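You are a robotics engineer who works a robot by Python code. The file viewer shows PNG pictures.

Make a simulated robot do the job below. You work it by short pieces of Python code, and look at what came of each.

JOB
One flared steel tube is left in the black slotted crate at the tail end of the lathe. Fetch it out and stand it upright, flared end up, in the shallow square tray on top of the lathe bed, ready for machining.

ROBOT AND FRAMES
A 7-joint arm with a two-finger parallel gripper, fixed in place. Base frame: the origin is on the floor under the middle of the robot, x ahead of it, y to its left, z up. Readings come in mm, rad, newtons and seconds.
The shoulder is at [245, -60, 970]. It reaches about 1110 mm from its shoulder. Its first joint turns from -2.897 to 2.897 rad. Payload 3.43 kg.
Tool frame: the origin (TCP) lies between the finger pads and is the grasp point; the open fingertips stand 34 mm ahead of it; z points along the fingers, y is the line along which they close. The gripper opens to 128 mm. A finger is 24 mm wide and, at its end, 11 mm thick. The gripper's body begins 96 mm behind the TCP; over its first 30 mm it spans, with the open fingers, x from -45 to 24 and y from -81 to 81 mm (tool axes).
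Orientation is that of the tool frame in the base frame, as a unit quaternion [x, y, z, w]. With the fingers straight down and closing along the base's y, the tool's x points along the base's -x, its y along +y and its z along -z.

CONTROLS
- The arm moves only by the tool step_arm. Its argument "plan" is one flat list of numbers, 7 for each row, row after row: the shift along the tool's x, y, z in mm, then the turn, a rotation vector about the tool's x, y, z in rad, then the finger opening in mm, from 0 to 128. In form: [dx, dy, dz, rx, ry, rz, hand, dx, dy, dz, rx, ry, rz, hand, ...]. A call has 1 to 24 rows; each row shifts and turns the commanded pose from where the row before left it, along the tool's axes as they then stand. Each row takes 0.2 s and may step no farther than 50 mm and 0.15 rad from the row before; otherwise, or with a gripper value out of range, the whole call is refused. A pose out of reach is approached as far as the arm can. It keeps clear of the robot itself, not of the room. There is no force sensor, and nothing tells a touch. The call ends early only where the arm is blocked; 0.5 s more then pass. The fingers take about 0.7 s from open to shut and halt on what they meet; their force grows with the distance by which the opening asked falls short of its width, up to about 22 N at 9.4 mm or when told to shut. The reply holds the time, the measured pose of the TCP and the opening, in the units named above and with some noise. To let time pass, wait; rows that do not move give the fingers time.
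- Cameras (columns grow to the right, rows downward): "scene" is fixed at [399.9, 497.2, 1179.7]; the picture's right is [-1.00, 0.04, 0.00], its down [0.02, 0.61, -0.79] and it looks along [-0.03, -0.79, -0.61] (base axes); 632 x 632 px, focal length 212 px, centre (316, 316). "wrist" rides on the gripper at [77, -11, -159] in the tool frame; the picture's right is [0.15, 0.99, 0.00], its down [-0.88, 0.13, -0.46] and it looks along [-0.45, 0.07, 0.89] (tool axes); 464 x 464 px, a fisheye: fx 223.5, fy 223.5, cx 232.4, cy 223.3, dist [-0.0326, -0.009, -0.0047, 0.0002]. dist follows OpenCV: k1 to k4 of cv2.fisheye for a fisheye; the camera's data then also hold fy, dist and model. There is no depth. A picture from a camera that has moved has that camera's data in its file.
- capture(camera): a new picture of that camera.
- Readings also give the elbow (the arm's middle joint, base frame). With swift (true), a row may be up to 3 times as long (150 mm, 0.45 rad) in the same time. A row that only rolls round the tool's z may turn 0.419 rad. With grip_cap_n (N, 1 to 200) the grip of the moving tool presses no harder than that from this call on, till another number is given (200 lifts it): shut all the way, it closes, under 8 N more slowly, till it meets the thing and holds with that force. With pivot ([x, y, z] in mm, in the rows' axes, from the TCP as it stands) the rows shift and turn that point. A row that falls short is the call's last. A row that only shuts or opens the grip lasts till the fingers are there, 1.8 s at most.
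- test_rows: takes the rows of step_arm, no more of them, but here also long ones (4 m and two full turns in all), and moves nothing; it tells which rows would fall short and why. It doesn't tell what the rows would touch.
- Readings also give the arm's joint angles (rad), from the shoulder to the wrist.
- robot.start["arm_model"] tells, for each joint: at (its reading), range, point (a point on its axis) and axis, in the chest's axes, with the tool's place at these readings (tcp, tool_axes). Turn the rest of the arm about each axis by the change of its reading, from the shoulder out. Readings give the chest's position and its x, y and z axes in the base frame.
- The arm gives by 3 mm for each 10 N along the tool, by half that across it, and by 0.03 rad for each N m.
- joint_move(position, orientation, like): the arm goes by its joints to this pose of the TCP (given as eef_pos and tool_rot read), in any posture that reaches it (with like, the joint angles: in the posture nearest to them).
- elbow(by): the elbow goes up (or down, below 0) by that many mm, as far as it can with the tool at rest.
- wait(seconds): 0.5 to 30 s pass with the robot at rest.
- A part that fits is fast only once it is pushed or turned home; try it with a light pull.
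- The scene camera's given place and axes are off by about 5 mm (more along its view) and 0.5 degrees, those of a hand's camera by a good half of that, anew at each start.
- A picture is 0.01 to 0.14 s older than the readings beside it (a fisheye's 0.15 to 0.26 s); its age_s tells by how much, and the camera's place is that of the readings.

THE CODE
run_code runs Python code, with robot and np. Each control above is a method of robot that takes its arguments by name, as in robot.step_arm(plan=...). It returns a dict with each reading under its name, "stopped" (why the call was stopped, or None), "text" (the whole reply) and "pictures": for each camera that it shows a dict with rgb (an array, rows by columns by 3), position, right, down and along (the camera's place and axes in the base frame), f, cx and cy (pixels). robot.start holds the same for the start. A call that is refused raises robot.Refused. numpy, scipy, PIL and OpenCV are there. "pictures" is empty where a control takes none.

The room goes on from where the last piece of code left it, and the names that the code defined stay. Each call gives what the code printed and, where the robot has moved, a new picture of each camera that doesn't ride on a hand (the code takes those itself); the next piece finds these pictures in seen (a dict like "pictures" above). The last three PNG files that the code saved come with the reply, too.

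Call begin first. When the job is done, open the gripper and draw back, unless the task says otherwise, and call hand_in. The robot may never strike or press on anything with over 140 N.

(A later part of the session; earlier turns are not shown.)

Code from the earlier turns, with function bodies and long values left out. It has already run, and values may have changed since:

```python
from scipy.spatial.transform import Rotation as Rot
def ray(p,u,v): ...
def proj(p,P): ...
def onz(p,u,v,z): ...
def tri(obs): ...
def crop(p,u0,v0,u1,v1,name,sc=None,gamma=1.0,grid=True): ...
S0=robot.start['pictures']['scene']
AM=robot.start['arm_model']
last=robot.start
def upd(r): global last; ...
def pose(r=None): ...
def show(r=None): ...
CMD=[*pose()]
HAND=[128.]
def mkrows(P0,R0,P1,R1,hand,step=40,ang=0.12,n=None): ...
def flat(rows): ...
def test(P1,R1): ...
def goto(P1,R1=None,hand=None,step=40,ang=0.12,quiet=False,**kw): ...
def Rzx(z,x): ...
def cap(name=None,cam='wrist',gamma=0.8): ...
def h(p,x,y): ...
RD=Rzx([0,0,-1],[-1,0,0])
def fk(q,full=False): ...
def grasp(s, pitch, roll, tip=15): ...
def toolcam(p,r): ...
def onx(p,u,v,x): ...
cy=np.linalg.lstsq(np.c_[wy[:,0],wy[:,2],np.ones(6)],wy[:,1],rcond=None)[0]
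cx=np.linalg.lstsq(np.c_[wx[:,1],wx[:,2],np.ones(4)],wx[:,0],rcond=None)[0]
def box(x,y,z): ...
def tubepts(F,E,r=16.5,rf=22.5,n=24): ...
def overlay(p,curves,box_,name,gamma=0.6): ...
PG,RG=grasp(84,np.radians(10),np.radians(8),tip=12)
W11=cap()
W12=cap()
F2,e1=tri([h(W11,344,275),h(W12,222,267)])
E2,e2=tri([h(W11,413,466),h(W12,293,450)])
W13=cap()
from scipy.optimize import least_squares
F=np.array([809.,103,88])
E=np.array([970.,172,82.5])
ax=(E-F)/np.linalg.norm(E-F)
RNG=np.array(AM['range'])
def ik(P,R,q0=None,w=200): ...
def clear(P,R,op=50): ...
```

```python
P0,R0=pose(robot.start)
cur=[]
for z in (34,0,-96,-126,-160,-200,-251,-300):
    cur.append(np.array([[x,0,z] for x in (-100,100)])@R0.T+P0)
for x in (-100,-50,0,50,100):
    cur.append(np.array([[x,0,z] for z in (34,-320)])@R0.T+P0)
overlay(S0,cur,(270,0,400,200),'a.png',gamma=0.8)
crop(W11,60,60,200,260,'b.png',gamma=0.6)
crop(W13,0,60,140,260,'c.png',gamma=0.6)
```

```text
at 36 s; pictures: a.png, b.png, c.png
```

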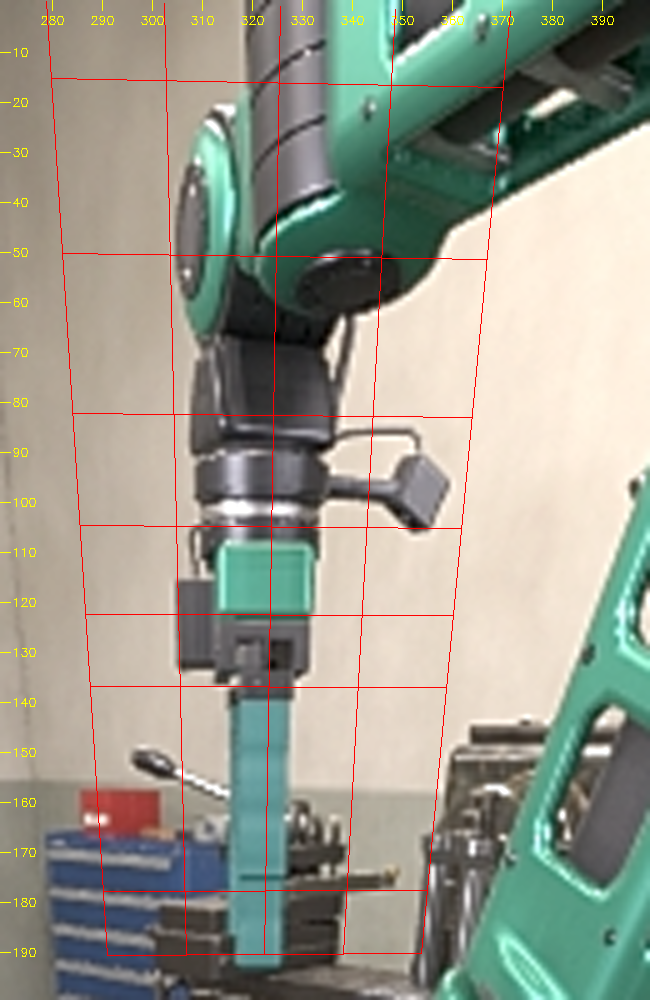

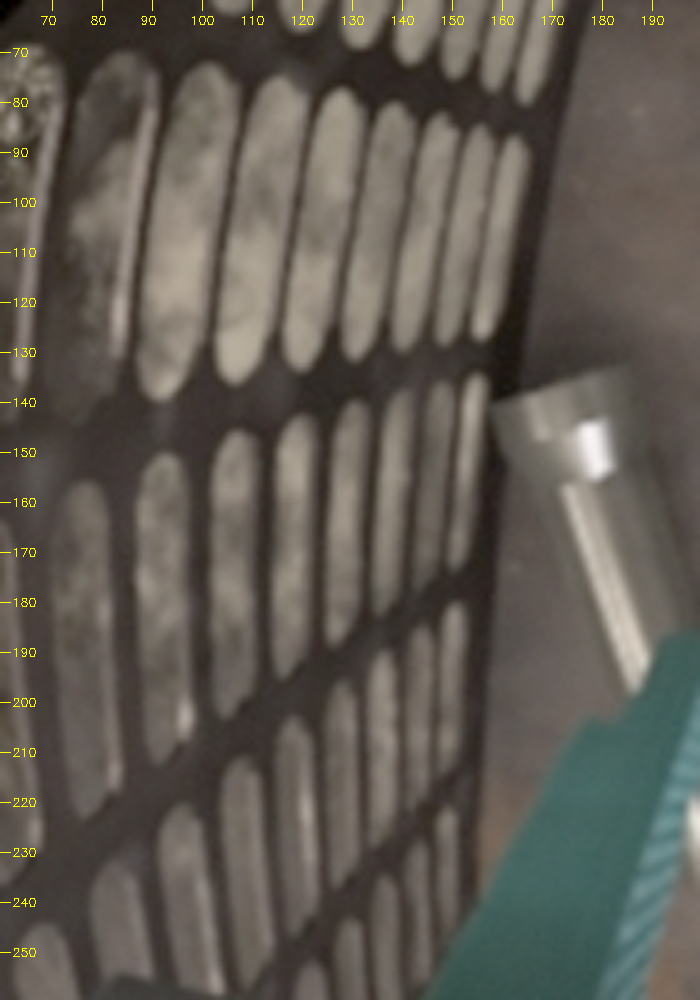

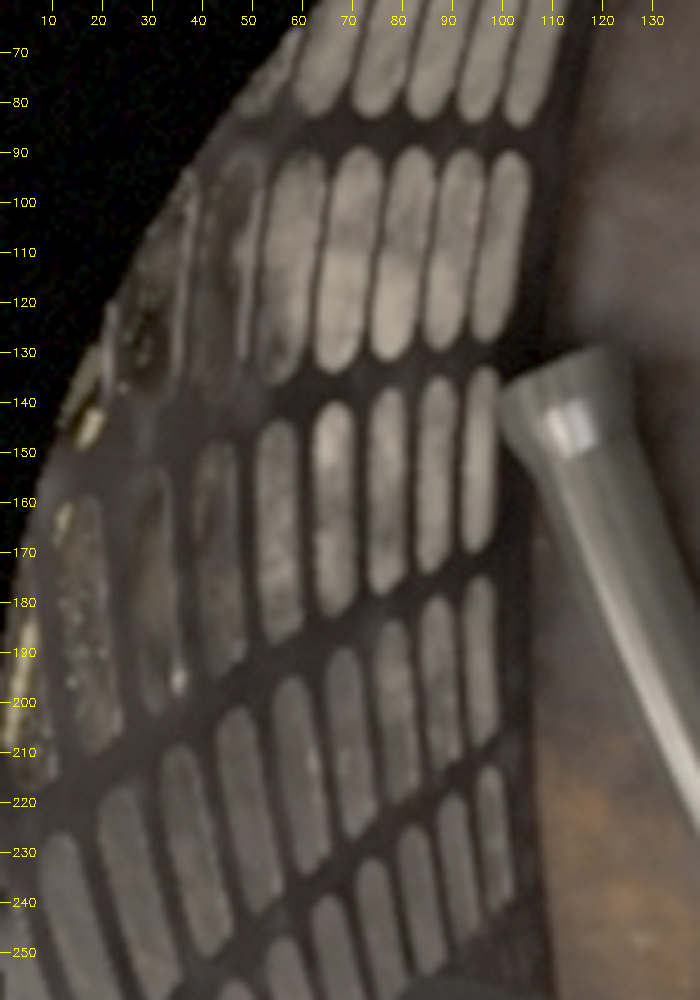

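```python
pts=[]
for a,b in [((156,131),(96.5,130.5)),((148,132.5),(87.7,132.3)),((140.5,133.7),(77.7,134.5)),((131,136),(66,137)),((119.5,138.3),(55,140)),((107,141),(42,143.5)),((92.5,145),(28,146.5)),
   ((163.3,84),(102.7,87.3)),((147,78),(83,86)),((129,73),(62,86)),((151,177),(95.5,172.3)),((134.5,186),(77.3,181)),((117,199),(57,191.5))]:
    X,e=tri([(W11,*a),(W13,*b)]);pts.append(X);print(X,e,round(X[1]-(cy[0]*X[0]+cy[1]*X[2]+cy[2]),1))
print([onz(W13,u,v,65) for u,v in [(115,90),(106,180),(107,220)]],[onz(W11,u,v,65) for u,v in [(172,90),(158.5,180),(155,220)]])
```

```text
[802.285  77.721  94.626] [0.5, 0.5] -0.6
[803.033  72.089 113.964] [0.8, 0.8] -4.2
[802.502  71.893 141.921] [0.5, 0.5] -1.6
[802.097  71.565 171.303] [0.9, 0.9] 1.1
[802.592  65.832 190.92 ] [0.9, 0.9] -2.7
[801.816  65.069 218.253] [1.0, 1.0] -0.7
[800.144  66.123 247.109] [2.0, 2.0] 3.3
[726.617  77.641  87.837] [1.0, 1.0] -5.0
[724.779  69.122 136.196] [0.2, 0.2] -8.6
[725.089  65.581 185.361] [0.2, 0.2] -7.1
[877.525  72.532  89.946] [0.6, 0.6] -2.7
[879.653  62.186 134.45 ] [0.3, 0.3] -8.4
[878.259  60.829 188.549] [0.9, 0.9] -4.3
[array([730.602,  90.954,  65.   ]), array([898.496,  80.406,  65.   ]), array([983.247,  75.177,  65.   ])] [array([734.801,  86.423,  65.   ]), array([890.134,  77.923,  65.   ]), array([968.486,  72.392,  65.   ])]
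at 36 s; pictures: none, as the robot has not moved
```

```python
def wall(X): return X[:,1]-(cy[0]*X[:,0]+cy[1]*X[:,2]+cy[2]+2)
def cyl(c,a,r,hl):
    u=np.cross(a,[0.3,0.2,0.9]);u/=np.linalg.norm(u);v=np.cross(a,u)
    return np.array([c+a*s+r*(u*np.cos(t)+v*np.sin(t)) for s in(-hl,hl) for t in np.linspace(0,2*np.pi,16)])
def clear(P,R,op=46,q=None):
    hw=max(63,op/2+17)
    parts=dict(rail=box((-24,24),(-hw,hw),(-96,-155)),back=box((-45,24),(-40,40),(-100,-140)),cam=box((60,94),(-28,6),(-155,-192)),
      tip=box((-12,12),(-op/2-11,op/2+11),(34,0)),fing=box((-12,12),(-op/2-18,op/2+18),(0,-96)))
    out={}
    for k,B in parts.items():
        X=B@R.T+P;out[k]=round(wall(X).min())
        if k=='tip': out['floor']=round(X[:,2].min()-65,1)
    if q is not None:
        _,_,pts,axs=fk(q,True)
        out['j6']=round(wall(cyl(pts[5],axs[5],42,52)).min());out['j5']=round(wall(cyl(pts[4],axs[4],45,55)).min())
    return out
def grasp2(s,pitch,roll,yaw,tip):
    P,R=grasp(s,np.radians(pitch),np.radians(roll),tip)
    return P,R@Rot.from_rotvec([0,0,np.radians(yaw)]).as_matrix()
res=[]
for s_ in (42,48,54):
  for pi in (14,18,22):
    for ro in (13,16,19):
      for yw in (0,10):
        P,R=grasp2(s_,pi,ro,yw,8);q,e=ik(P,R);c=clear(P,R,46,q)
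        if e<3: res.append((min(v for k,v in c.items() if k!='floor'),s_,pi,ro,yw,round(e,1),round(q[1],3),c))
for r in sorted(res,key=lambda r:-r[0])[:20]:print(r)
```

```text
(6, 54, 18, 16, 0, np.float64(2.1), np.float64(2.059), {'rail': 6, 'back': 26, 'cam': 11, 'tip': 9, 'floor': np.float64(1.3), 'fing': 11, 'j6': 35, 'j5': 51})
(5, 54, 14, 13, 0, np.float64(1.9), np.float64(2.059), {'rail': 5, 'back': 25, 'cam': 12, 'tip': 9, 'floor': np.float64(3.6), 'fing': 10, 'j6': 34, 'j5': 43})
(5, 54, 18, 16, 10, np.float64(2.1), np.float64(2.059), {'rail': 5, 'back': 27, 'cam': 23, 'tip': 9, 'floor': np.float64(2.5), 'fing': 9, 'j6': 35, 'j5': 51})
(4, 42, 14, 16, 0, np.float64(0.6), np.float64(2.059), {'rail': 6, 'back': 26, 'cam': 14, 'tip': 4, 'floor': np.float64(2.4), 'fing': 7, 'j6': 41, 'j5': 54})
(4, 42, 18, 19, 0, np.float64(2.3), np.float64(2.059), {'rail': 7, 'back': 26, 'cam': 12, 'tip': 4, 'floor': np.float64(0.2), 'fing': 7, 'j6': 41, 'j5': 60})
(4, 54, 14, 13, 10, np.float64(1.9), np.float64(2.059), {'rail': 4, 'back': 26, 'cam': 24, 'tip': 9, 'floor': np.float64(4.5), 'fing': 9, 'j6': 34, 'j5': 43})
(3, 42, 14, 16, 10, np.float64(0.6), np.float64(2.059), {'rail': 4, 'back': 26, 'cam': 26, 'tip': 3, 'floor': np.float64(3.2), 'fing': 5, 'j6': 41, 'j5': 54})
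(3, 42, 18, 19, 10, np.float64(2.3), np.float64(2.059), {'rail': 5, 'back': 27, 'cam': 24, 'tip': 3, 'floor': np.float64(1.3), 'fing': 6, 'j6': 41, 'j5': 60})
(3, 48, 18, 16, 0, np.float64(0.0), np.float64(2.059), {'rail': 3, 'back': 23, 'cam': 8, 'tip': 7, 'floor': np.float64(1.5), 'fing': 8, 'j6': 34, 'j5': 47})
(2, 42, 22, 19, 0, np.float64(1.1), np.float64(2.059), {'rail': 2, 'back': 21, 'cam': 4, 'tip': 5, 'floor': np.float64(-0.4), 'fing': 6, 'j6': 31, 'j5': 54})
(2, 48, 14, 13, 0, np.float64(0.0), np.float64(2.057), {'rail': 2, 'back': 22, 'cam': 9, 'tip': 7, 'floor': np.float64(3.8), 'fing': 7, 'j6': 32, 'j5': 40})
(2, 48, 18, 16, 10, np.float64(0.0), np.float64(2.059), {'rail': 2, 'back': 24, 'cam': 20, 'tip': 6, 'floor': np.float64(2.7), 'fing': 7, 'j6': 34, 'j5': 49})
(1, 42, 18, 16, 0, np.float64(0.0), np.float64(2.051), {'rail': 1, 'back': 21, 'cam': 6, 'tip': 4, 'floor': np.float64(1.7), 'fing': 5, 'j6': 31, 'j5': 45})
(1, 48, 14, 13, 10, np.float64(0.0), np.float64(2.056), {'rail': 1, 'back': 23, 'cam': 21, 'tip': 6, 'floor': np.float64(4.7), 'fing': 6, 'j6': 32, 'j5': 43})
(1, 54, 22, 16, 0, np.float64(0.4), np.float64(2.059), {'rail': 1, 'back': 21, 'cam': 3, 'tip': 10, 'floor': np.float64(0.7), 'fing': 10, 'j6': 26, 'j5': 45})
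(0, 42, 18, 16, 10, np.float64(0.0), np.float64(2.049), {'rail': 0, 'back': 21, 'cam': 18, 'tip': 3, 'floor': np.float64(2.9), 'fing': 4, 'j6': 31, 'j5': 48})
(0, 42, 22, 19, 10, np.float64(1.1), np.float64(2.059), {'rail': 0, 'back': 22, 'cam': 16, 'tip': 3, 'floor': np.float64(1.1), 'fing': 4, 'j6': 31, 'j5': 54})
(0, 54, 18, 13, 0, np.float64(0.0), np.float64(2.053), {'rail': 0, 'back': 20, 'cam': 4, 'tip': 9, 'floor': np.float64(2.9), 'fing': 9, 'j6': 25, 'j5': 35})
(0, 54, 22, 16, 10, np.float64(0.4), np.float64(2.059), {'rail': 0, 'back': 21, 'cam': 15, 'tip': 9, 'floor': np.float64(2.3), 'fing': 8, 'j6': 26, 'j5': 45})
(-1, 42, 14, 13, 0, np.float64(0.0), np.float64(2.046), {'rail': -1, 'back': 20, 'cam': 6, 'tip': 4, 'floor': np.float64(4.0), 'fing': 5, 'j6': 29, 'j5': 38})
at 36 s; pictures: none, as the robot has not moved
```

```python
def grasp3(s,pitch,roll,op,tip,gap=5):
    P,R=grasp(s,np.radians(pitch),np.radians(roll),tip)
    return P+R[:,1]*(op/2-17-gap),R
res=[]
for s_ in (48,55):
  for pi in (14,18):
    for ro in (6,9,12):
      for op in (60,72,84):
        P,R=grasp3(s_,pi,ro,op,8);q,e=ik(P,R);c=clear(P,R,op,q)
        if e<2 and c['floor']>0: res.append((c['rail'],s_,pi,ro,op,round(float(e),1),round(float(q[1]),3),c))
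for r in sorted(res,key=lambda r:-r[0])[:20]:print(r)
for a in [(52,16,9,76,8),(55,16,9,76,8),(60,16,9,76,8),(66,16,9,76,8)]:
    P,R=grasp3(*a);q,e=ik(P,R);print(a,P,e,q,clear(P,R,a[3],q));test(P,R)
```

```text
(9, 55, 14, 6, 84, 0.0, 2.053, {'rail': 9, 'back': 30, 'cam': 13, 'tip': 11, 'floor': np.float64(3.3), 'fing': 8, 'j6': 25, 'j5': 25})
(9, 55, 14, 9, 72, 0.3, 2.059, {'rail': 9, 'back': 30, 'cam': 14, 'tip': 10, 'floor': np.float64(1.5), 'fing': 9, 'j6': 32, 'j5': 37})
(7, 48, 14, 12, 60, 0.0, 2.058, {'rail': 7, 'back': 27, 'cam': 13, 'tip': 7, 'floor': np.float64(1.2), 'fing': 8, 'j6': 35, 'j5': 41})
(6, 48, 14, 6, 84, 0.0, 2.039, {'rail': 6, 'back': 27, 'cam': 9, 'tip': 8, 'floor': np.float64(3.6), 'fing': 5, 'j6': 22, 'j5': 23})
(6, 48, 14, 9, 72, 0.0, 2.048, {'rail': 6, 'back': 27, 'cam': 11, 'tip': 7, 'floor': np.float64(1.7), 'fing': 6, 'j6': 28, 'j5': 33})
(5, 55, 18, 6, 84, 0.0, 2.037, {'rail': 5, 'back': 25, 'cam': 6, 'tip': 11, 'floor': np.float64(2.7), 'fing': 7, 'j6': 15, 'j5': 19})
(5, 55, 18, 9, 72, 0.0, 2.046, {'rail': 5, 'back': 25, 'cam': 7, 'tip': 11, 'floor': np.float64(0.8), 'fing': 8, 'j6': 22, 'j5': 28})
(5, 55, 18, 12, 60, 0.0, 2.056, {'rail': 5, 'back': 26, 'cam': 9, 'tip': 11, 'floor': np.float64(0.3), 'fing': 10, 'j6': 28, 'j5': 37})
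(4, 55, 14, 6, 72, 0.0, 2.051, {'rail': 4, 'back': 24, 'cam': 7, 'tip': 11, 'floor': np.float64(4.6), 'fing': 8, 'j6': 19, 'j5': 20})
(4, 55, 14, 9, 60, 0.0, 2.059, {'rail': 4, 'back': 25, 'cam': 9, 'tip': 10, 'floor': np.float64(3.4), 'fing': 9, 'j6': 26, 'j5': 29})
(2, 48, 18, 6, 84, 0.0, 2.026, {'rail': 2, 'back': 22, 'cam': 3, 'tip': 8, 'floor': np.float64(2.9), 'fing': 4, 'j6': 12, 'j5': 17})
(2, 48, 18, 9, 72, 0.0, 2.035, {'rail': 2, 'back': 22, 'cam': 4, 'tip': 8, 'floor': np.float64(1.1), 'fing': 5, 'j6': 19, 'j5': 26})
(2, 48, 18, 12, 60, 0.0, 2.045, {'rail': 2, 'back': 23, 'cam': 6, 'tip': 8, 'floor': np.float64(0.5), 'fing': 7, 'j6': 25, 'j5': 35})
(1, 48, 14, 9, 60, 0.0, 2.044, {'rail': 1, 'back': 22, 'cam': 6, 'tip': 7, 'floor': np.float64(3.6), 'fing': 6, 'j6': 23, 'j5': 28})
(0, 48, 14, 6, 72, 0.0, 2.037, {'rail': 0, 'back': 21, 'cam': 4, 'tip': 8, 'floor': np.float64(4.8), 'fing': 5, 'j6': 16, 'j5': 18})
(0, 55, 18, 9, 60, 0.0, 2.043, {'rail': 0, 'back': 20, 'cam': 2, 'tip': 11, 'floor': np.float64(2.7), 'fing': 8, 'j6': 17, 'j5': 23})
(-1, 55, 18, 6, 72, 0.0, 2.036, {'rail': -1, 'back': 20, 'cam': 1, 'tip': 11, 'floor': np.float64(3.9), 'fing': 7, 'j6': 10, 'j5': 14})
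(-2, 55, 14, 6, 60, 0.0, 2.049, {'rail': -2, 'back': 19, 'cam': 2, 'tip': 11, 'floor': np.float64(5.9), 'fing': 8, 'j6': 14, 'j5': 15})
(-3, 48, 18, 9, 60, 0.0, 2.032, {'rail': -3, 'back': 17, 'cam': -1, 'tip': 8, 'floor': np.float64(2.9), 'fing': 5, 'j6': 14, 'j5': 21})
(-4, 48, 18, 6, 72, 0.0, 2.025, {'rail': -4, 'back': 17, 'cam': -2, 'tip': 8, 'floor': np.float64(4.2), 'fing': 4, 'j6': 7, 'j5': 12})
(52, 16, 9, 76, 8) [843.063 139.045 108.764] 0.0001352563626475395 [-0.453  2.048 -0.111  0.753  0.086  0.094  0.068] {'rail': 8, 'back': 28, 'cam': 11, 'tip': 9, 'floor': np.float64(0.6), 'fing': 7, 'j6': 27, 'j5': 32}
would fall short: row 12 (row 12: joint 2 at its end (1 is at the shoulder); short by 9.0 mm and 0.017 rad; no clear posture reaches the last pose from here)
(55, 16, 9, 76, 8) [845.819 140.226 108.67 ] 0.00011460720088274563 [-0.452  2.054 -0.112  0.735  0.086  0.106  0.068] {'rail': 9, 'back': 29, 'cam': 13, 'tip': 11, 'floor': np.float64(0.5), 'fing': 9, 'j6': 28, 'j5': 33}
would fall short: row 12 (row 12: joint 2 at its end (1 is at the shoulder); short by 12.0 mm and 0.035 rad; no clear posture reaches the last pose from here)
(60, 16, 9, 76, 8) [850.412 142.195 108.513] 0.6384491196642497 [-0.421  2.059 -0.037  0.707  0.133  0.116 -0.02 ] {'rail': 11, 'back': 32, 'cam': 15, 'tip': 13, 'floor': np.float64(0.4), 'fing': 11, 'j6': 31, 'j5': 37}
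would fall short: row 12 (row 12: joint 2 at its end (1 is at the shoulder); short by 19.0 mm and 0.035 rad; no clear posture reaches the last pose from here)
(66, 16, 9, 76, 8) [855.924 144.557 108.325] 3.355838057806696 [-0.419  2.059 -0.038  0.696  0.129  0.123 -0.021] {'rail': 14, 'back': 34, 'cam': 17, 'tip': 15, 'floor': np.float64(0.2), 'fing': 14, 'j6': 32, 'j5': 38}
would fall short: row 11, 12 (row 11: joint 2 at its end (1 is at the shoulder); short by 9.0 mm and 0.017 rad; no clear posture reaches the last pose from here)
at 36 s; pictures: scene
```

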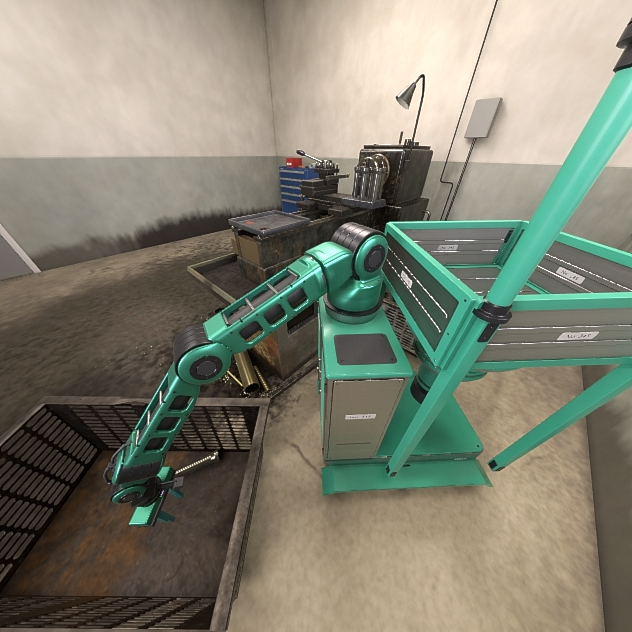

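```python
def test2(P,R,back=100):
    pre=P-R[:,2]*back
    rows=mkrows(*CMD,pre,R,HAND[0],n=6)+mkrows(pre,R,P,R,HAND[0],n=6)
    return robot.test_rows(plan=flat(rows))['text']
for a in [(44,16,9,76,8),(40,16,9,76,8),(44,20,9,76,8),(52,20,9,76,8),(52,20,6,90,8),(44,16,6,90,8),(48,18,6,90,8),(44,14,6,90,8),(52,24,9,90,8),(44,16,3,90,8),(52,16,9,76,8)]:
    P,R=grasp3(*a);q,e=ik(P,R);print(a,P,round(e,1),q[1].round(3),clear(P,R,a[3],q));print('    ',test2(P,R)[:200])
```

```text
(44, 16, 9, 76, 8) [835.713 135.895 109.015] 0.0 2.034 {'rail': 4, 'back': 25, 'cam': 8, 'tip': 6, 'floor': np.float64(0.9), 'fing': 4, 'j6': 24, 'j5': 30}
     every row is in reach
(40, 16, 9, 76, 8) [832.038 134.32  109.141] 0.0 2.028 {'rail': 2, 'back': 23, 'cam': 6, 'tip': 4, 'floor': np.float64(1.0), 'fing': 2, 'j6': 22, 'j5': 29}
     every row is in reach
(44, 20, 9, 76, 8) [834.146 135.128 108.516] 0.0 2.028 {'rail': 0, 'back': 20, 'cam': 1, 'tip': 6, 'floor': np.float64(0.3), 'fing': 3, 'j6': 14, 'j5': 24}
     every row is in reach
(52, 20, 9, 76, 8) [841.496 138.278 108.265] 0.0 2.039 {'rail': 3, 'back': 24, 'cam': 4, 'tip': 9, 'floor': np.float64(-0.0), 'fing': 6, 'j6': 18, 'j5': 26}
     every row is in reach
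(52, 20, 6, 90, 8) [839.218 143.615 108.53 ] 0.0 2.03 {'rail': 4, 'back': 24, 'cam': 4, 'tip': 10, 'floor': np.float64(1.8), 'fing': 5, 'j6': 12, 'j5': 18}
     every row is in reach
(44, 16, 6, 90, 8) [833.447 141.206 109.285] 0.0 2.026 {'rail': 5, 'back': 25, 'cam': 7, 'tip': 6, 'floor': np.float64(2.7), 'fing': 2, 'j6': 18, 'j5': 22}
     every row is in reach
(48, 18, 6, 90, 8) [836.327 142.41  108.923] 0.0 2.027 {'rail': 4, 'back': 25, 'cam': 6, 'tip': 8, 'floor': np.float64(2.3), 'fing': 4, 'j6': 15, 'j5': 20}
     every row is in reach
(44, 14, 6, 90, 8) [834.249 141.576 109.491] 0.0 2.032 {'rail': 7, 'back': 27, 'cam': 10, 'tip': 6, 'floor': np.float64(3.1), 'fing': 3, 'j6': 22, 'j5': 25}
     every row is in reach
(52, 24, 9, 90, 8) [837.217 143.851 106.552] 0.0 2.043 {'rail': 5, 'back': 25, 'cam': 4, 'tip': 10, 'floor': np.float64(-2.8), 'fing': 5, 'j6': 14, 'j5': 25}
     every row is in reach
(44, 16, 3, 90, 8) [833.961 140.11  110.587] 0.0 2.017 {'rail': -1, 'back': 20, 'cam': 0, 'tip': 6, 'floor': np.float64(6.8), 'fing': 1, 'j6': 6, 'j5': 7}
     every row is in reach
(52, 16, 9, 76, 8) [843.063 139.045 108.764] 0.0 2.048 {'rail': 8, 'back': 28, 'cam': 11, 'tip': 9, 'floor': np.float64(0.6), 'fing': 7, 'j6': 27, 'j5': 32}
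     would fall short: row 12 (row 12: joint 2 at its end (1 is at the shoulder); short by 4.0 mm and 0.0 rad; no clear posture reaches the last pose from here)
at 36 s; pictures: scene
```

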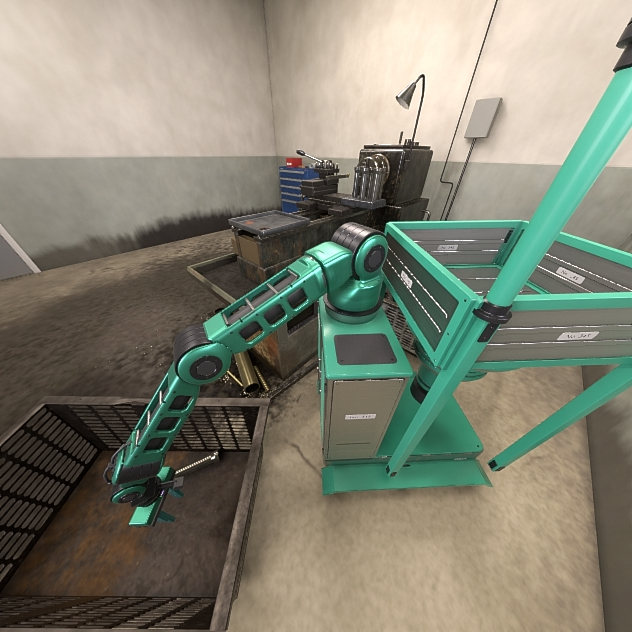

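```python
a=(48,15,7,88,8,3.5)
PG,RG=grasp3(*a);q,e=ik(PG,RG);print(PG,e,q,clear(PG,RG,88,q));print(test2(PG,RG))
goto(PG-RG[:,2]*140+[0,25,0],RG,hand=88,step=25,ang=0.06)
goto(PG-RG[:,2]*70+[0,8,0],RG,step=15)
robot.wait(seconds=0.5)
W14=cap()
overlay(W14,tubepts(F,E),(120,80,360,320),'a.png')
crop(W14,0,0,464,464,'b.png',sc=2,gamma=0.7)
```

```text
[837.158 143.774 108.757] 0.00014526996953138652 [-0.441  2.039 -0.101  0.763  0.055  0.105  0.063] {'rail': 10, 'back': 30, 'cam': 13, 'tip': 9, 'floor': np.float64(1.5), 'fing': 6, 'j6': 26, 'j5': 30}
every row is in reach
t 38.5 P [801.4 170.  246.9] x [-0.88  -0.418 -0.225] z [ 0.255 -0.017 -0.967] grip 87.7 stopped None 
  q [-0.571, 1.651, -0.147, 1.384, 0.023, -0.112, 0.173] elbow [628.5, 176.0, 890.9]
  err [ 0.151 -1.315  2.85 ] [-0.001  0.001  0.006]
t 40.0 P [820.5 152.1 179.6] x [-0.882 -0.414 -0.225] z [ 0.256 -0.02  -0.966] grip 87.7 stopped None 
  q [-0.52, 1.819, -0.157, 1.143, 0.01, -0.042, 0.15] elbow [623.0, 149.3, 817.5]
  err [ 1.297 -0.944  3.197] [-0.002  0.001  0.002]
at 41 s; pictures: scene, a.png, b.png
```

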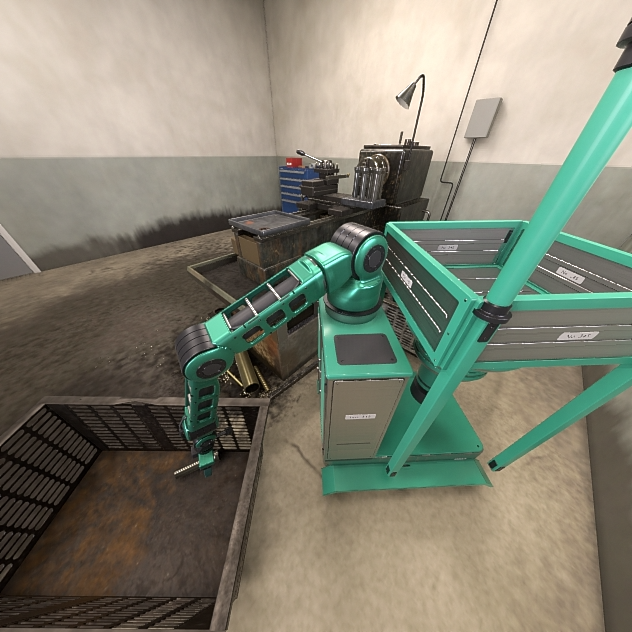

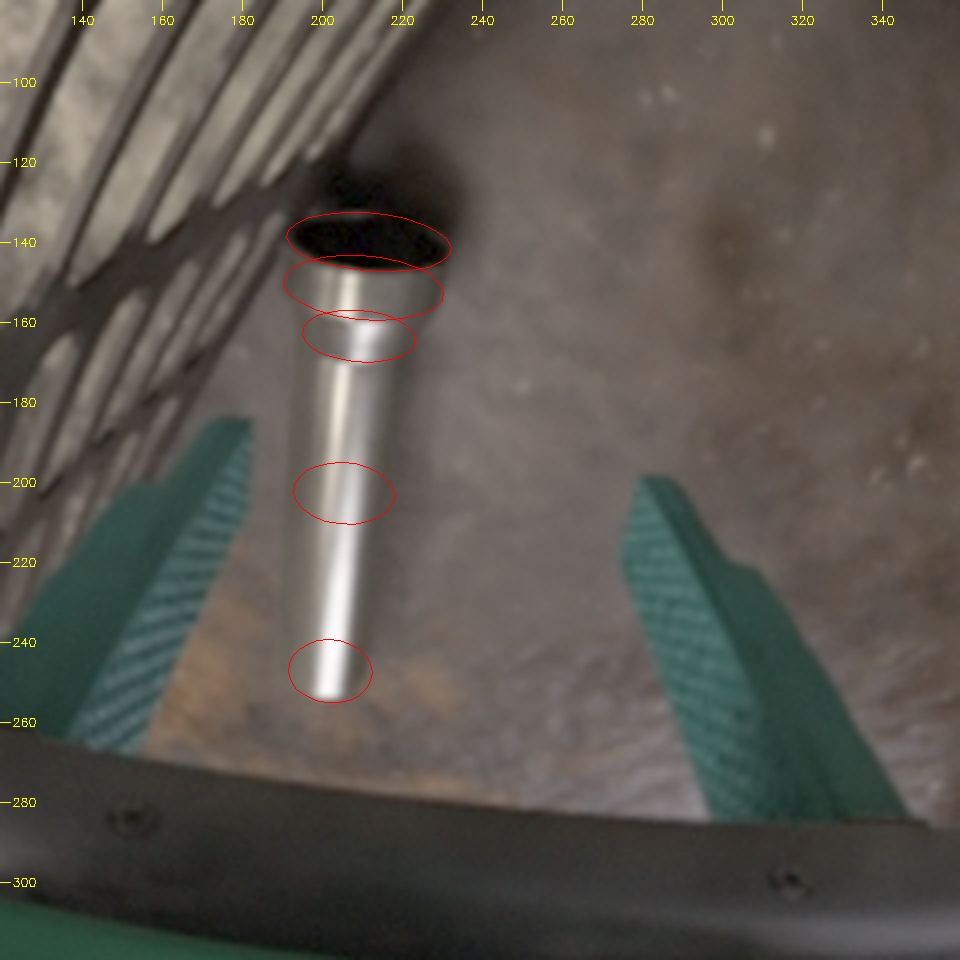

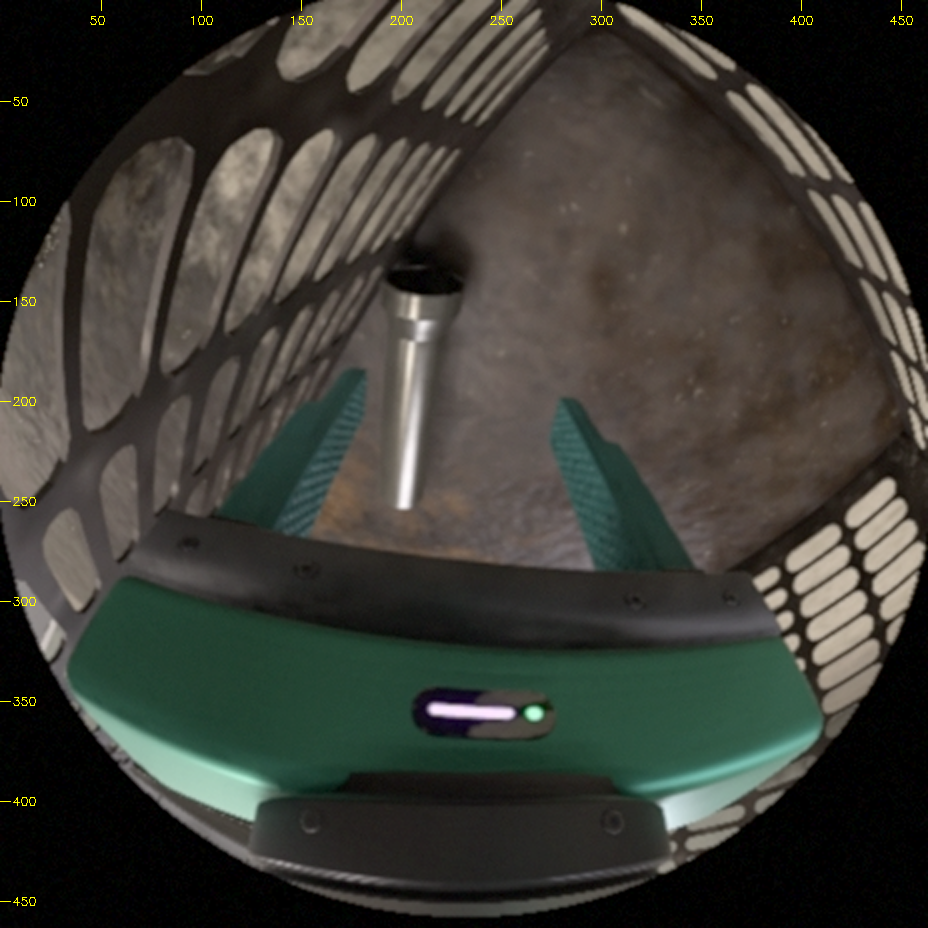

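```python
PG=PG+RG[:,1]*1.5
goto(PG-RG[:,2]*32,RG,step=8)
robot.wait(seconds=0.5)
W15=cap()
overlay(W15,tubepts(F,E),(120,80,360,320),'a.png')
crop(W15,0,0,464,464,'b.png',sc=2,gamma=0.7)
```

```text
t 41.9 P [829.3 145.1 140.6] x [-0.881 -0.416 -0.223] z [ 0.254 -0.02  -0.967] grip 87.7 stopped None 
  q [-0.492, 1.927, -0.164, 0.97, 0.009, 0.021, 0.141] elbow [612.3, 128.7, 773.5]
  err [ 0.942 -0.621  1.102] [-0.003  0.003  0.004]
at 42 s; pictures: scene, a.png, b.png
```

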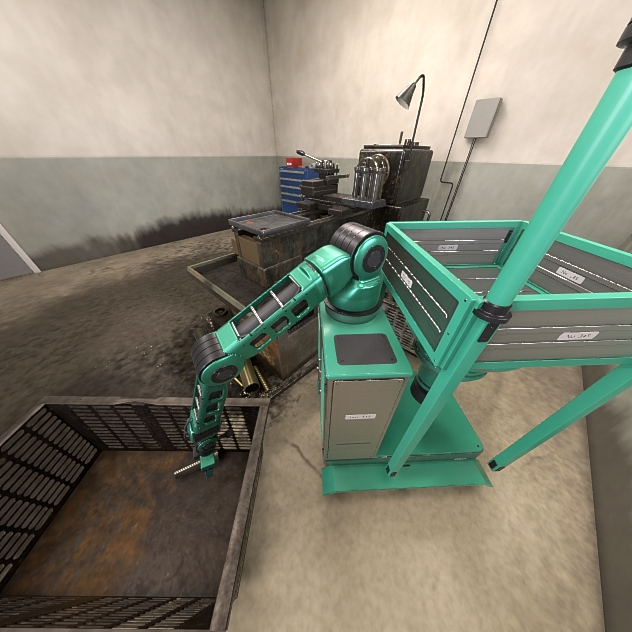

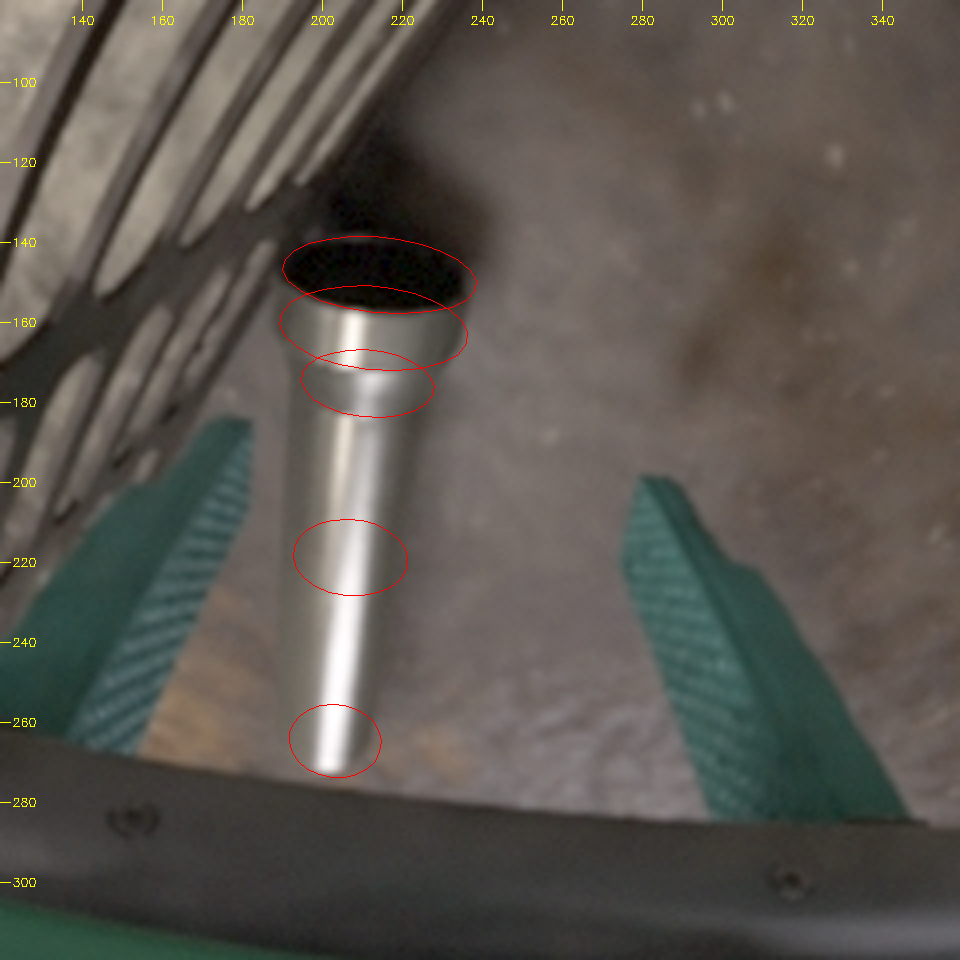

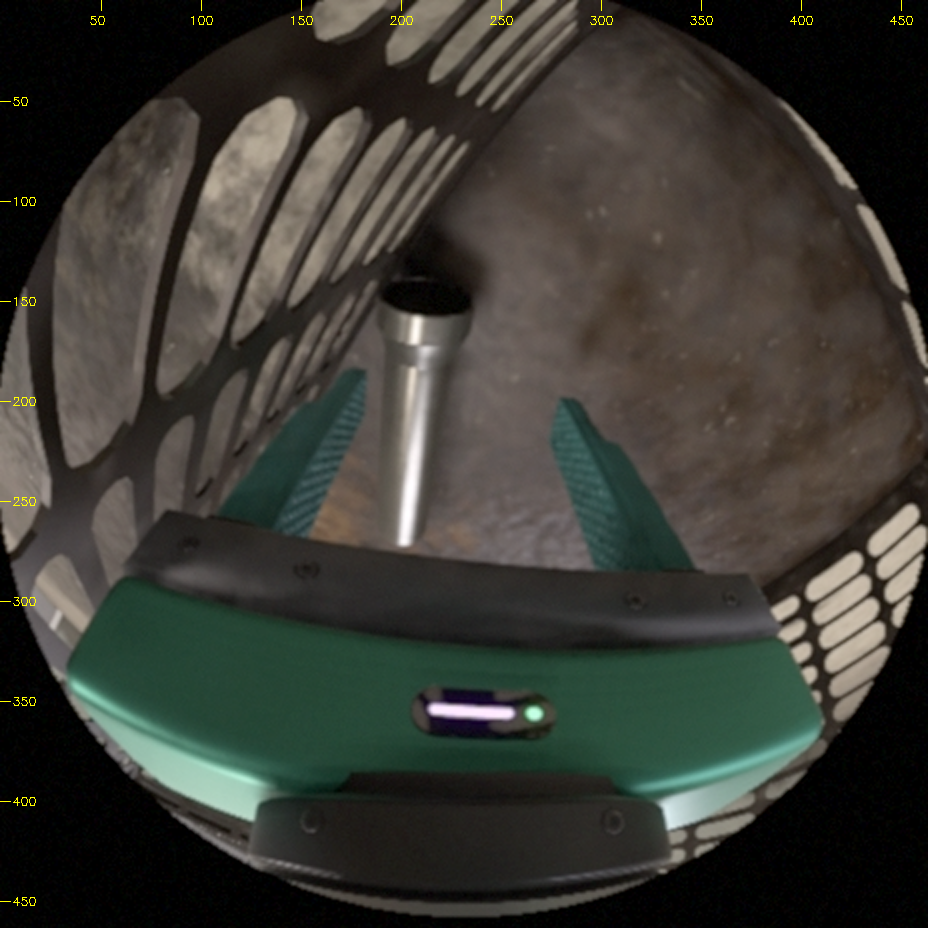

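```python
goto(PG-RG[:,1]*0.5,RG,step=6)
robot.wait(seconds=0.5)
W16=cap()
overlay(W16,tubepts(F,E),(120,80,360,320),'a.png')
```

```text
t 44.1 P [836.8 144.3 113.8] x [-0.882 -0.414 -0.225] z [ 0.256 -0.02  -0.966] grip 87.7 stopped None 
  q [-0.415, 2.018, -0.035, 0.794, 0.099, 0.089, -0.012] elbow [605.7, 97.0, 735.7]
  err [ 0.037 -0.385  5.165] [-0.002  0.001  0.002]
at 45 s; pictures: scene, a.png
```

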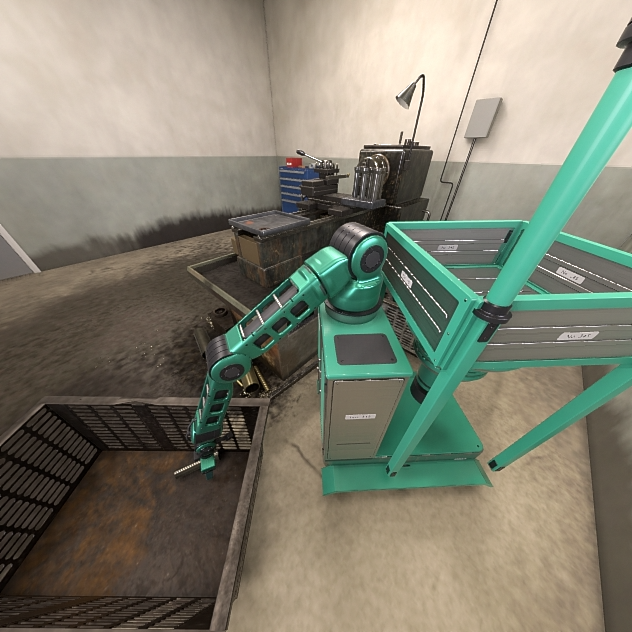

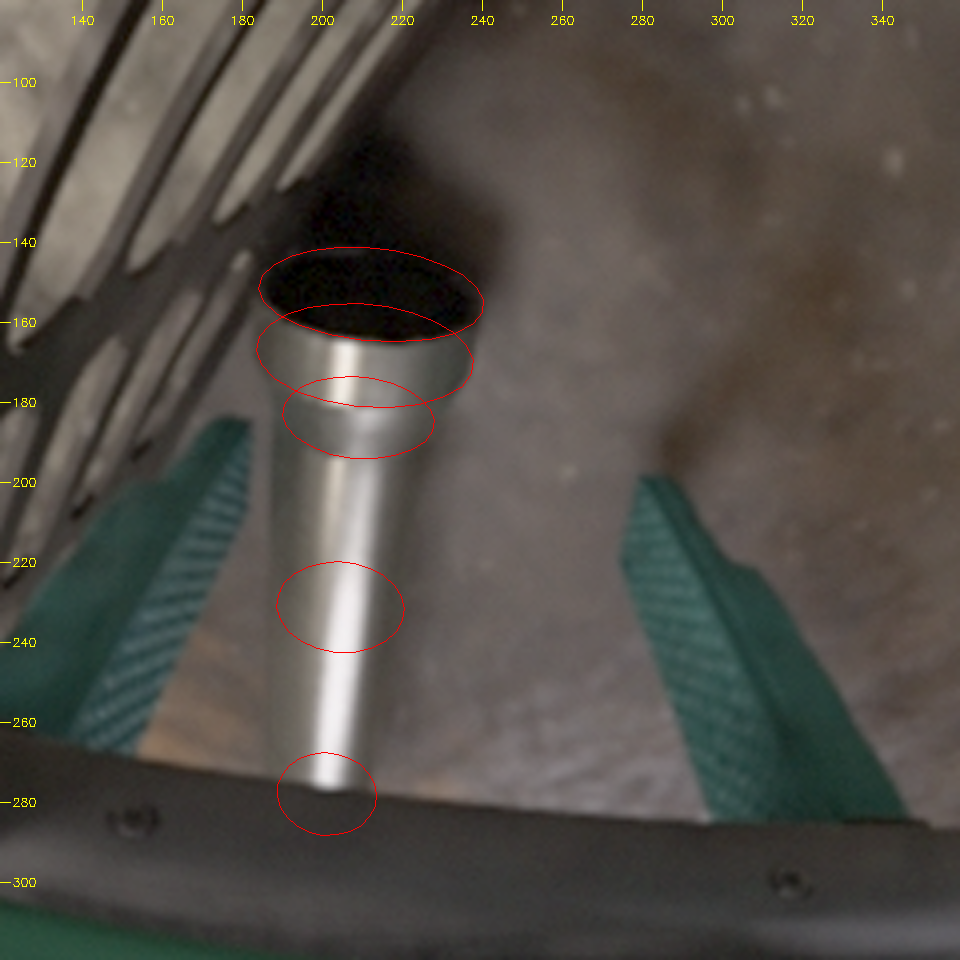

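```python
goto(CMD[0]+[-1,0,-4],RG,step=2)
r=upd(robot.wait(seconds=0.5));show()
P,R=pose();print(clear(P,R,88), 'tube axis in tool', [R.T@(F+ax*s-P) for s in (0,48,174)])
```

```text
t 45.0 P [837.1 144.1 113.9] x [-0.882 -0.414 -0.225] z [ 0.256 -0.02  -0.966] grip 87.7 stopped None 
  q [-0.394, 2.019, 0.009, 0.792, 0.129, 0.084, -0.061] elbow [610.0, 92.1, 735.1]
  err [ 1.337 -0.585  9.265] [-0.002  0.001  0.002]
t 45.5 P [836.9 144.  113.9] x [-0.882 -0.414 -0.225] z [ 0.256 -0.02  -0.966] grip 87.7 stopped None 
  q [-0.394, 2.019, 0.009, 0.792, 0.129, 0.084, -0.061] elbow [610.0, 92.1, 735.1]
{'rail': 11, 'back': 31, 'cam': 14, 'tip': 10, 'floor': np.float64(6.5), 'fing': 7} tube axis in tool [array([ 47.423, -23.051,  18.707]), array([  1.043, -23.137,  31.073]), array([-120.703,  -23.363,   63.534])]
at 46 s; pictures: scene
```

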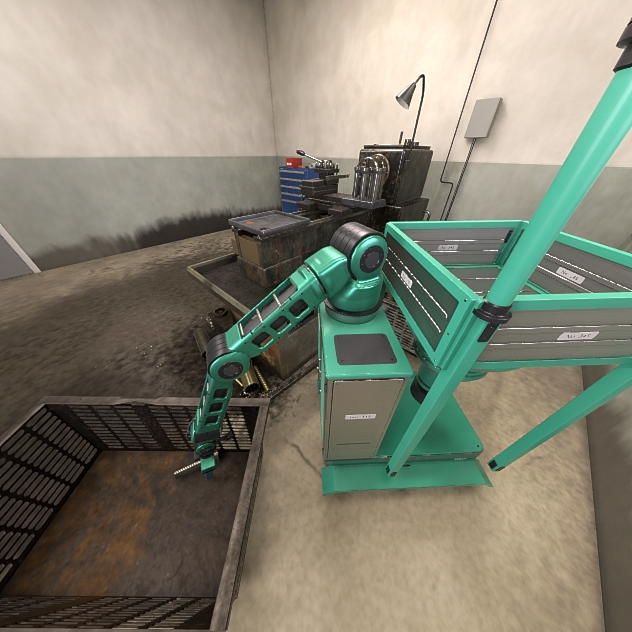

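```python
print(last['text'])
def grip(w,n=1,**kw):
    HAND[0]=w
    r=upd(robot.step_arm(plan=flat([[0,0,0,0,0,0,w]]*n),**kw));return r
for w in (78,68,58,48):
    r=grip(w,grip_cap_n=7);print(r['grip_width'],r['eef_pos'],r['stopped'])
W17=cap()
r=grip(0,grip_cap_n=7);print(r['text'])
robot.wait(seconds=0.5)
W18=cap()
crop(W17,120,80,360,320,'a.png',gamma=0.6);crop(W18,120,80,360,320,'b.png',gamma=0.6)
```

```text
time_s: 45.5
eef_pos: [836.9, 144.0, 113.9]
tool_rot: [-0.209, 0.969, -0.037, 0.124]
grip_width: 87.7
joint angles: [-0.394, 2.019, 0.009, 0.792, 0.129, 0.084, -0.061]
elbow: [610.0, 92.1, 735.1]
chest position: [258.2, -0.8, 966.3]
chest axes: [[0.9999, 0.0, -0.0138], [0.0, 1.0, 0.0], [0.0138, 0.0, 0.9999]]
78.8 [836.6, 144.3, 113.1] None
70.5 [836.9, 144.7, 113.2] None
58.9 [837.7, 143.5, 114.0] None
50.1 [837.7, 143.2, 114.0] None
time_s: 50.4
eef_pos: [837.2, 143.2, 114.5]
tool_rot: [-0.208, 0.97, -0.037, 0.124]
grip_width: 38.0
joint angles: [-0.396, 2.016, 0.009, 0.796, 0.129, 0.086, -0.061]
elbow: [607.7, 93.3, 736.2]
joints allow a turn about the tool's z of: [3.142, -3.142]
chest position: [258.1, -0.8, 966.3]
chest axes: [[0.9999, 0.0, -0.0138], [0.0, 1.0, 0.0], [0.0138, 0.0, 0.9999]]
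at 51 s; pictures: scene, a.png, b.png
```

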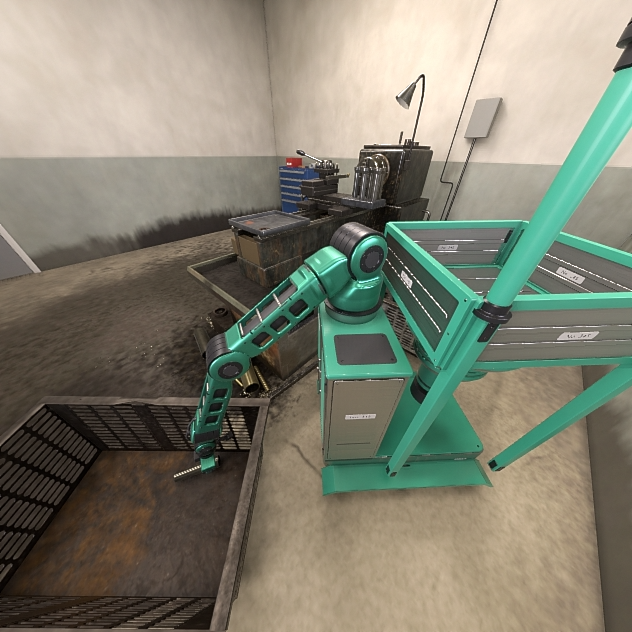

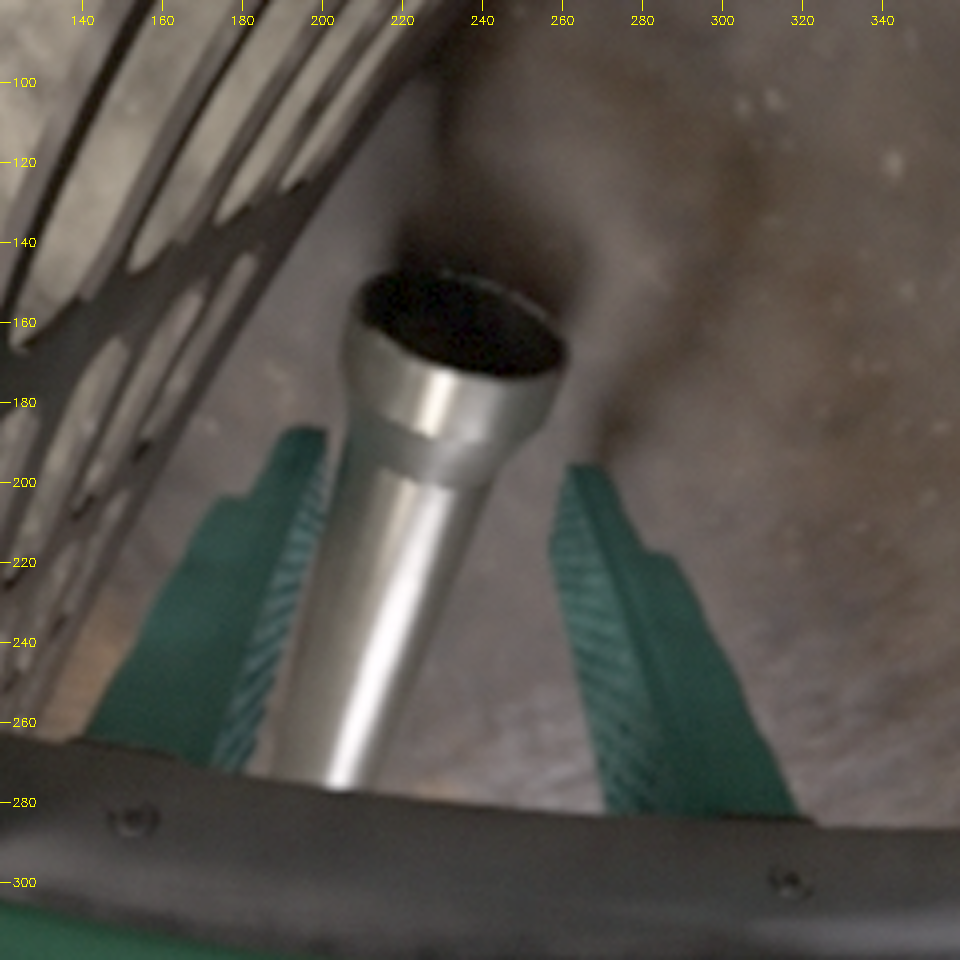

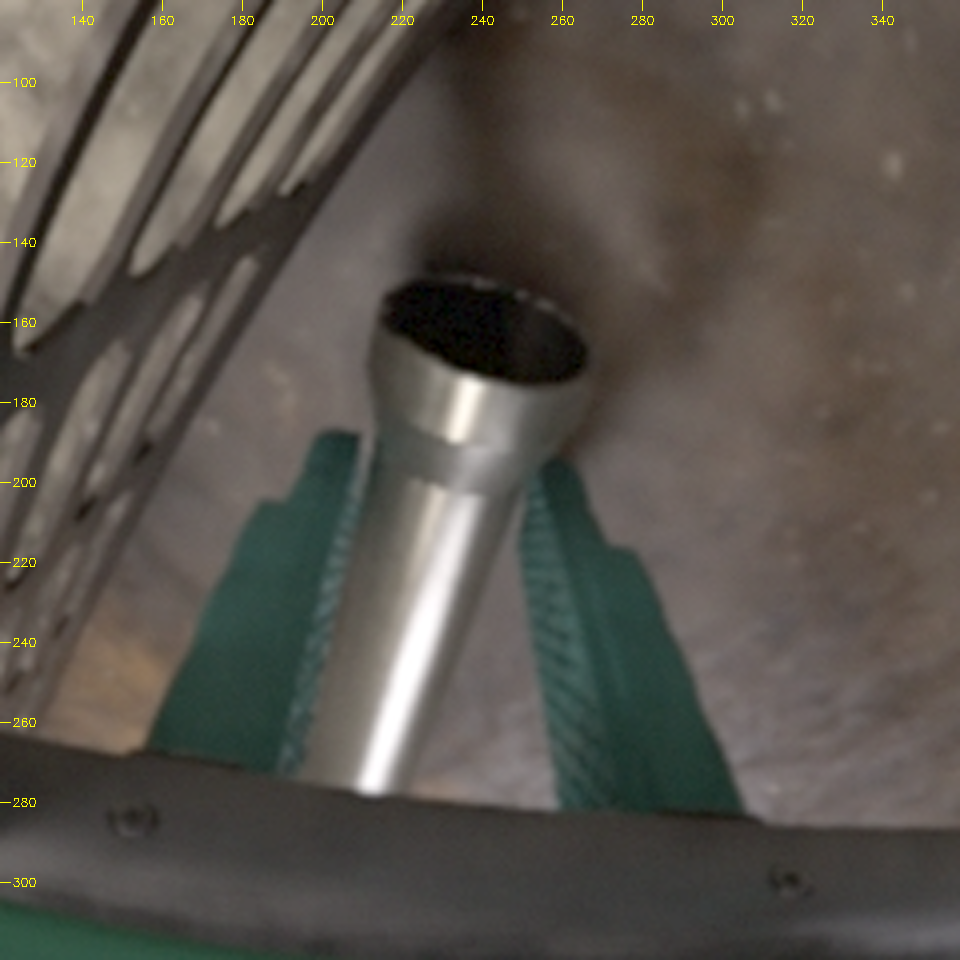

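```python
def wallx(X): return X[:,0]-(cx[0]*X[:,1]+cx[1]*X[:,2]+cx[2]+2)
def clearx(P,R):
    return round(min(wallx(box((60,94),(-28,6),(-155,-192))@R.T+P).min(),wallx(box((-24,24),(-63,63),(-96,-155))@R.T+P).min()))
def gp(C,az,pitch,tip,roll=0):
    a=np.array([np.cos(np.radians(az)),np.sin(np.radians(az)),-0.035]);a/=np.linalg.norm(a)
    up=np.array([0,0,1.]);up-=a*(up@a);up/=np.linalg.norm(up);side=np.cross(up,a)
    u=up*np.cos(np.radians(roll))+side*np.sin(np.radians(roll))
    b=u*np.cos(np.radians(pitch))-a*np.sin(np.radians(pitch))
    return np.array(C,float)+b*(34-tip),Rzx(-b,-a),a
for C in [(790,170,85),(780,175,85),(770,185,85),(760,190,85)]:
  for az in (20,30):
    for pi in (8,14):
        P,R,a=gp(C,az,pi,15);q,e=ik(P,R)
        Pd,Rd,_=gp(np.array(C)-a*35,az,10,6);qd,ed=ik(Pd,Rd)
        print(C,az,pi,'q2',q[1].round(3),round(e,1),'x',clearx(P,R),'rail',clear(P,R,50)['rail'],'cam',clear(P,R,50)['cam'],'| drag x',clearx(Pd,Rd),clear(Pd,Rd,36)['cam'],clear(Pd,Rd,36)['rail'])
```

```text
(790, 170, 85) 20 8 q2 2.022 0.0 x 75 rail 27 cam 36 | drag x 36 20 13
(790, 170, 85) 20 14 q2 2.001 0.0 x 55 rail 23 cam 28 | drag x 36 20 13
(790, 170, 85) 30 8 q2 2.024 0.0 x 83 rail 27 cam 21 | drag x 48 -1 6
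(790, 170, 85) 30 14 q2 2.004 0.0 x 65 rail 20 cam 10 | drag x 48 -1 6
(780, 175, 85) 20 8 q2 2.012 0.0 x 65 rail 32 cam 40 | drag x 26 25 17
(780, 175, 85) 20 14 q2 1.994 0.0 x 45 rail 27 cam 33 | drag x 26 25 17
(780, 175, 85) 30 8 q2 2.013 0.0 x 73 rail 32 cam 25 | drag x 38 3 11
(780, 175, 85) 30 14 q2 1.996 0.0 x 55 rail 24 cam 15 | drag x 38 3 11
(770, 185, 85) 20 8 q2 2.005 0.0 x 54 rail 42 cam 50 | drag x 16 34 27
(770, 185, 85) 20 14 q2 1.99 0.0 x 35 rail 37 cam 42 | drag x 16 34 27
(770, 185, 85) 30 8 q2 2.007 0.0 x 62 rail 41 cam 35 | drag x 27 13 20
(770, 185, 85) 30 14 q2 1.991 0.0 x 45 rail 34 cam 24 | drag x 27 13 20
(760, 190, 85) 20 8 q2 1.997 0.0 x 44 rail 46 cam 54 | drag x 6 39 31
(760, 190, 85) 20 14 q2 1.984 0.0 x 25 rail 41 cam 47 | drag x 6 39 31
(760, 190, 85) 30 8 q2 1.998 0.0 x 52 rail 46 cam 39 | drag x 17 17 25
(760, 190, 85) 30 14 q2 1.985 0.0 x 34 rail 38 cam 29 | drag x 17 17 25
at 51 s; pictures: none, as the robot has not moved
```

```python
r=grip(0,grip_cap_n=13);print(r['grip_width'])
CMD[:]=[pose()[0],RG]
goto(CMD[0]+[-18,10,2],RG,step=6)
robot.wait(seconds=0.5)
W19=cap();crop(W19,120,80,360,320,'a.png',gamma=0.6)
```

```text
35.7
t 52.8 P [818.4 153.  115. ] x [-0.882 -0.415 -0.223] z [ 0.254 -0.022 -0.967] grip 35.5 stopped None 
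  q [-0.4, 1.997, 0.063, 0.862, 0.175, 0.033, -0.084] elbow [612.0, 98.4, 744.4]
  err [-0.6 -1.9 -1.7] [-0.005  0.002  0.001]
at 53 s; pictures: scene, a.png
```

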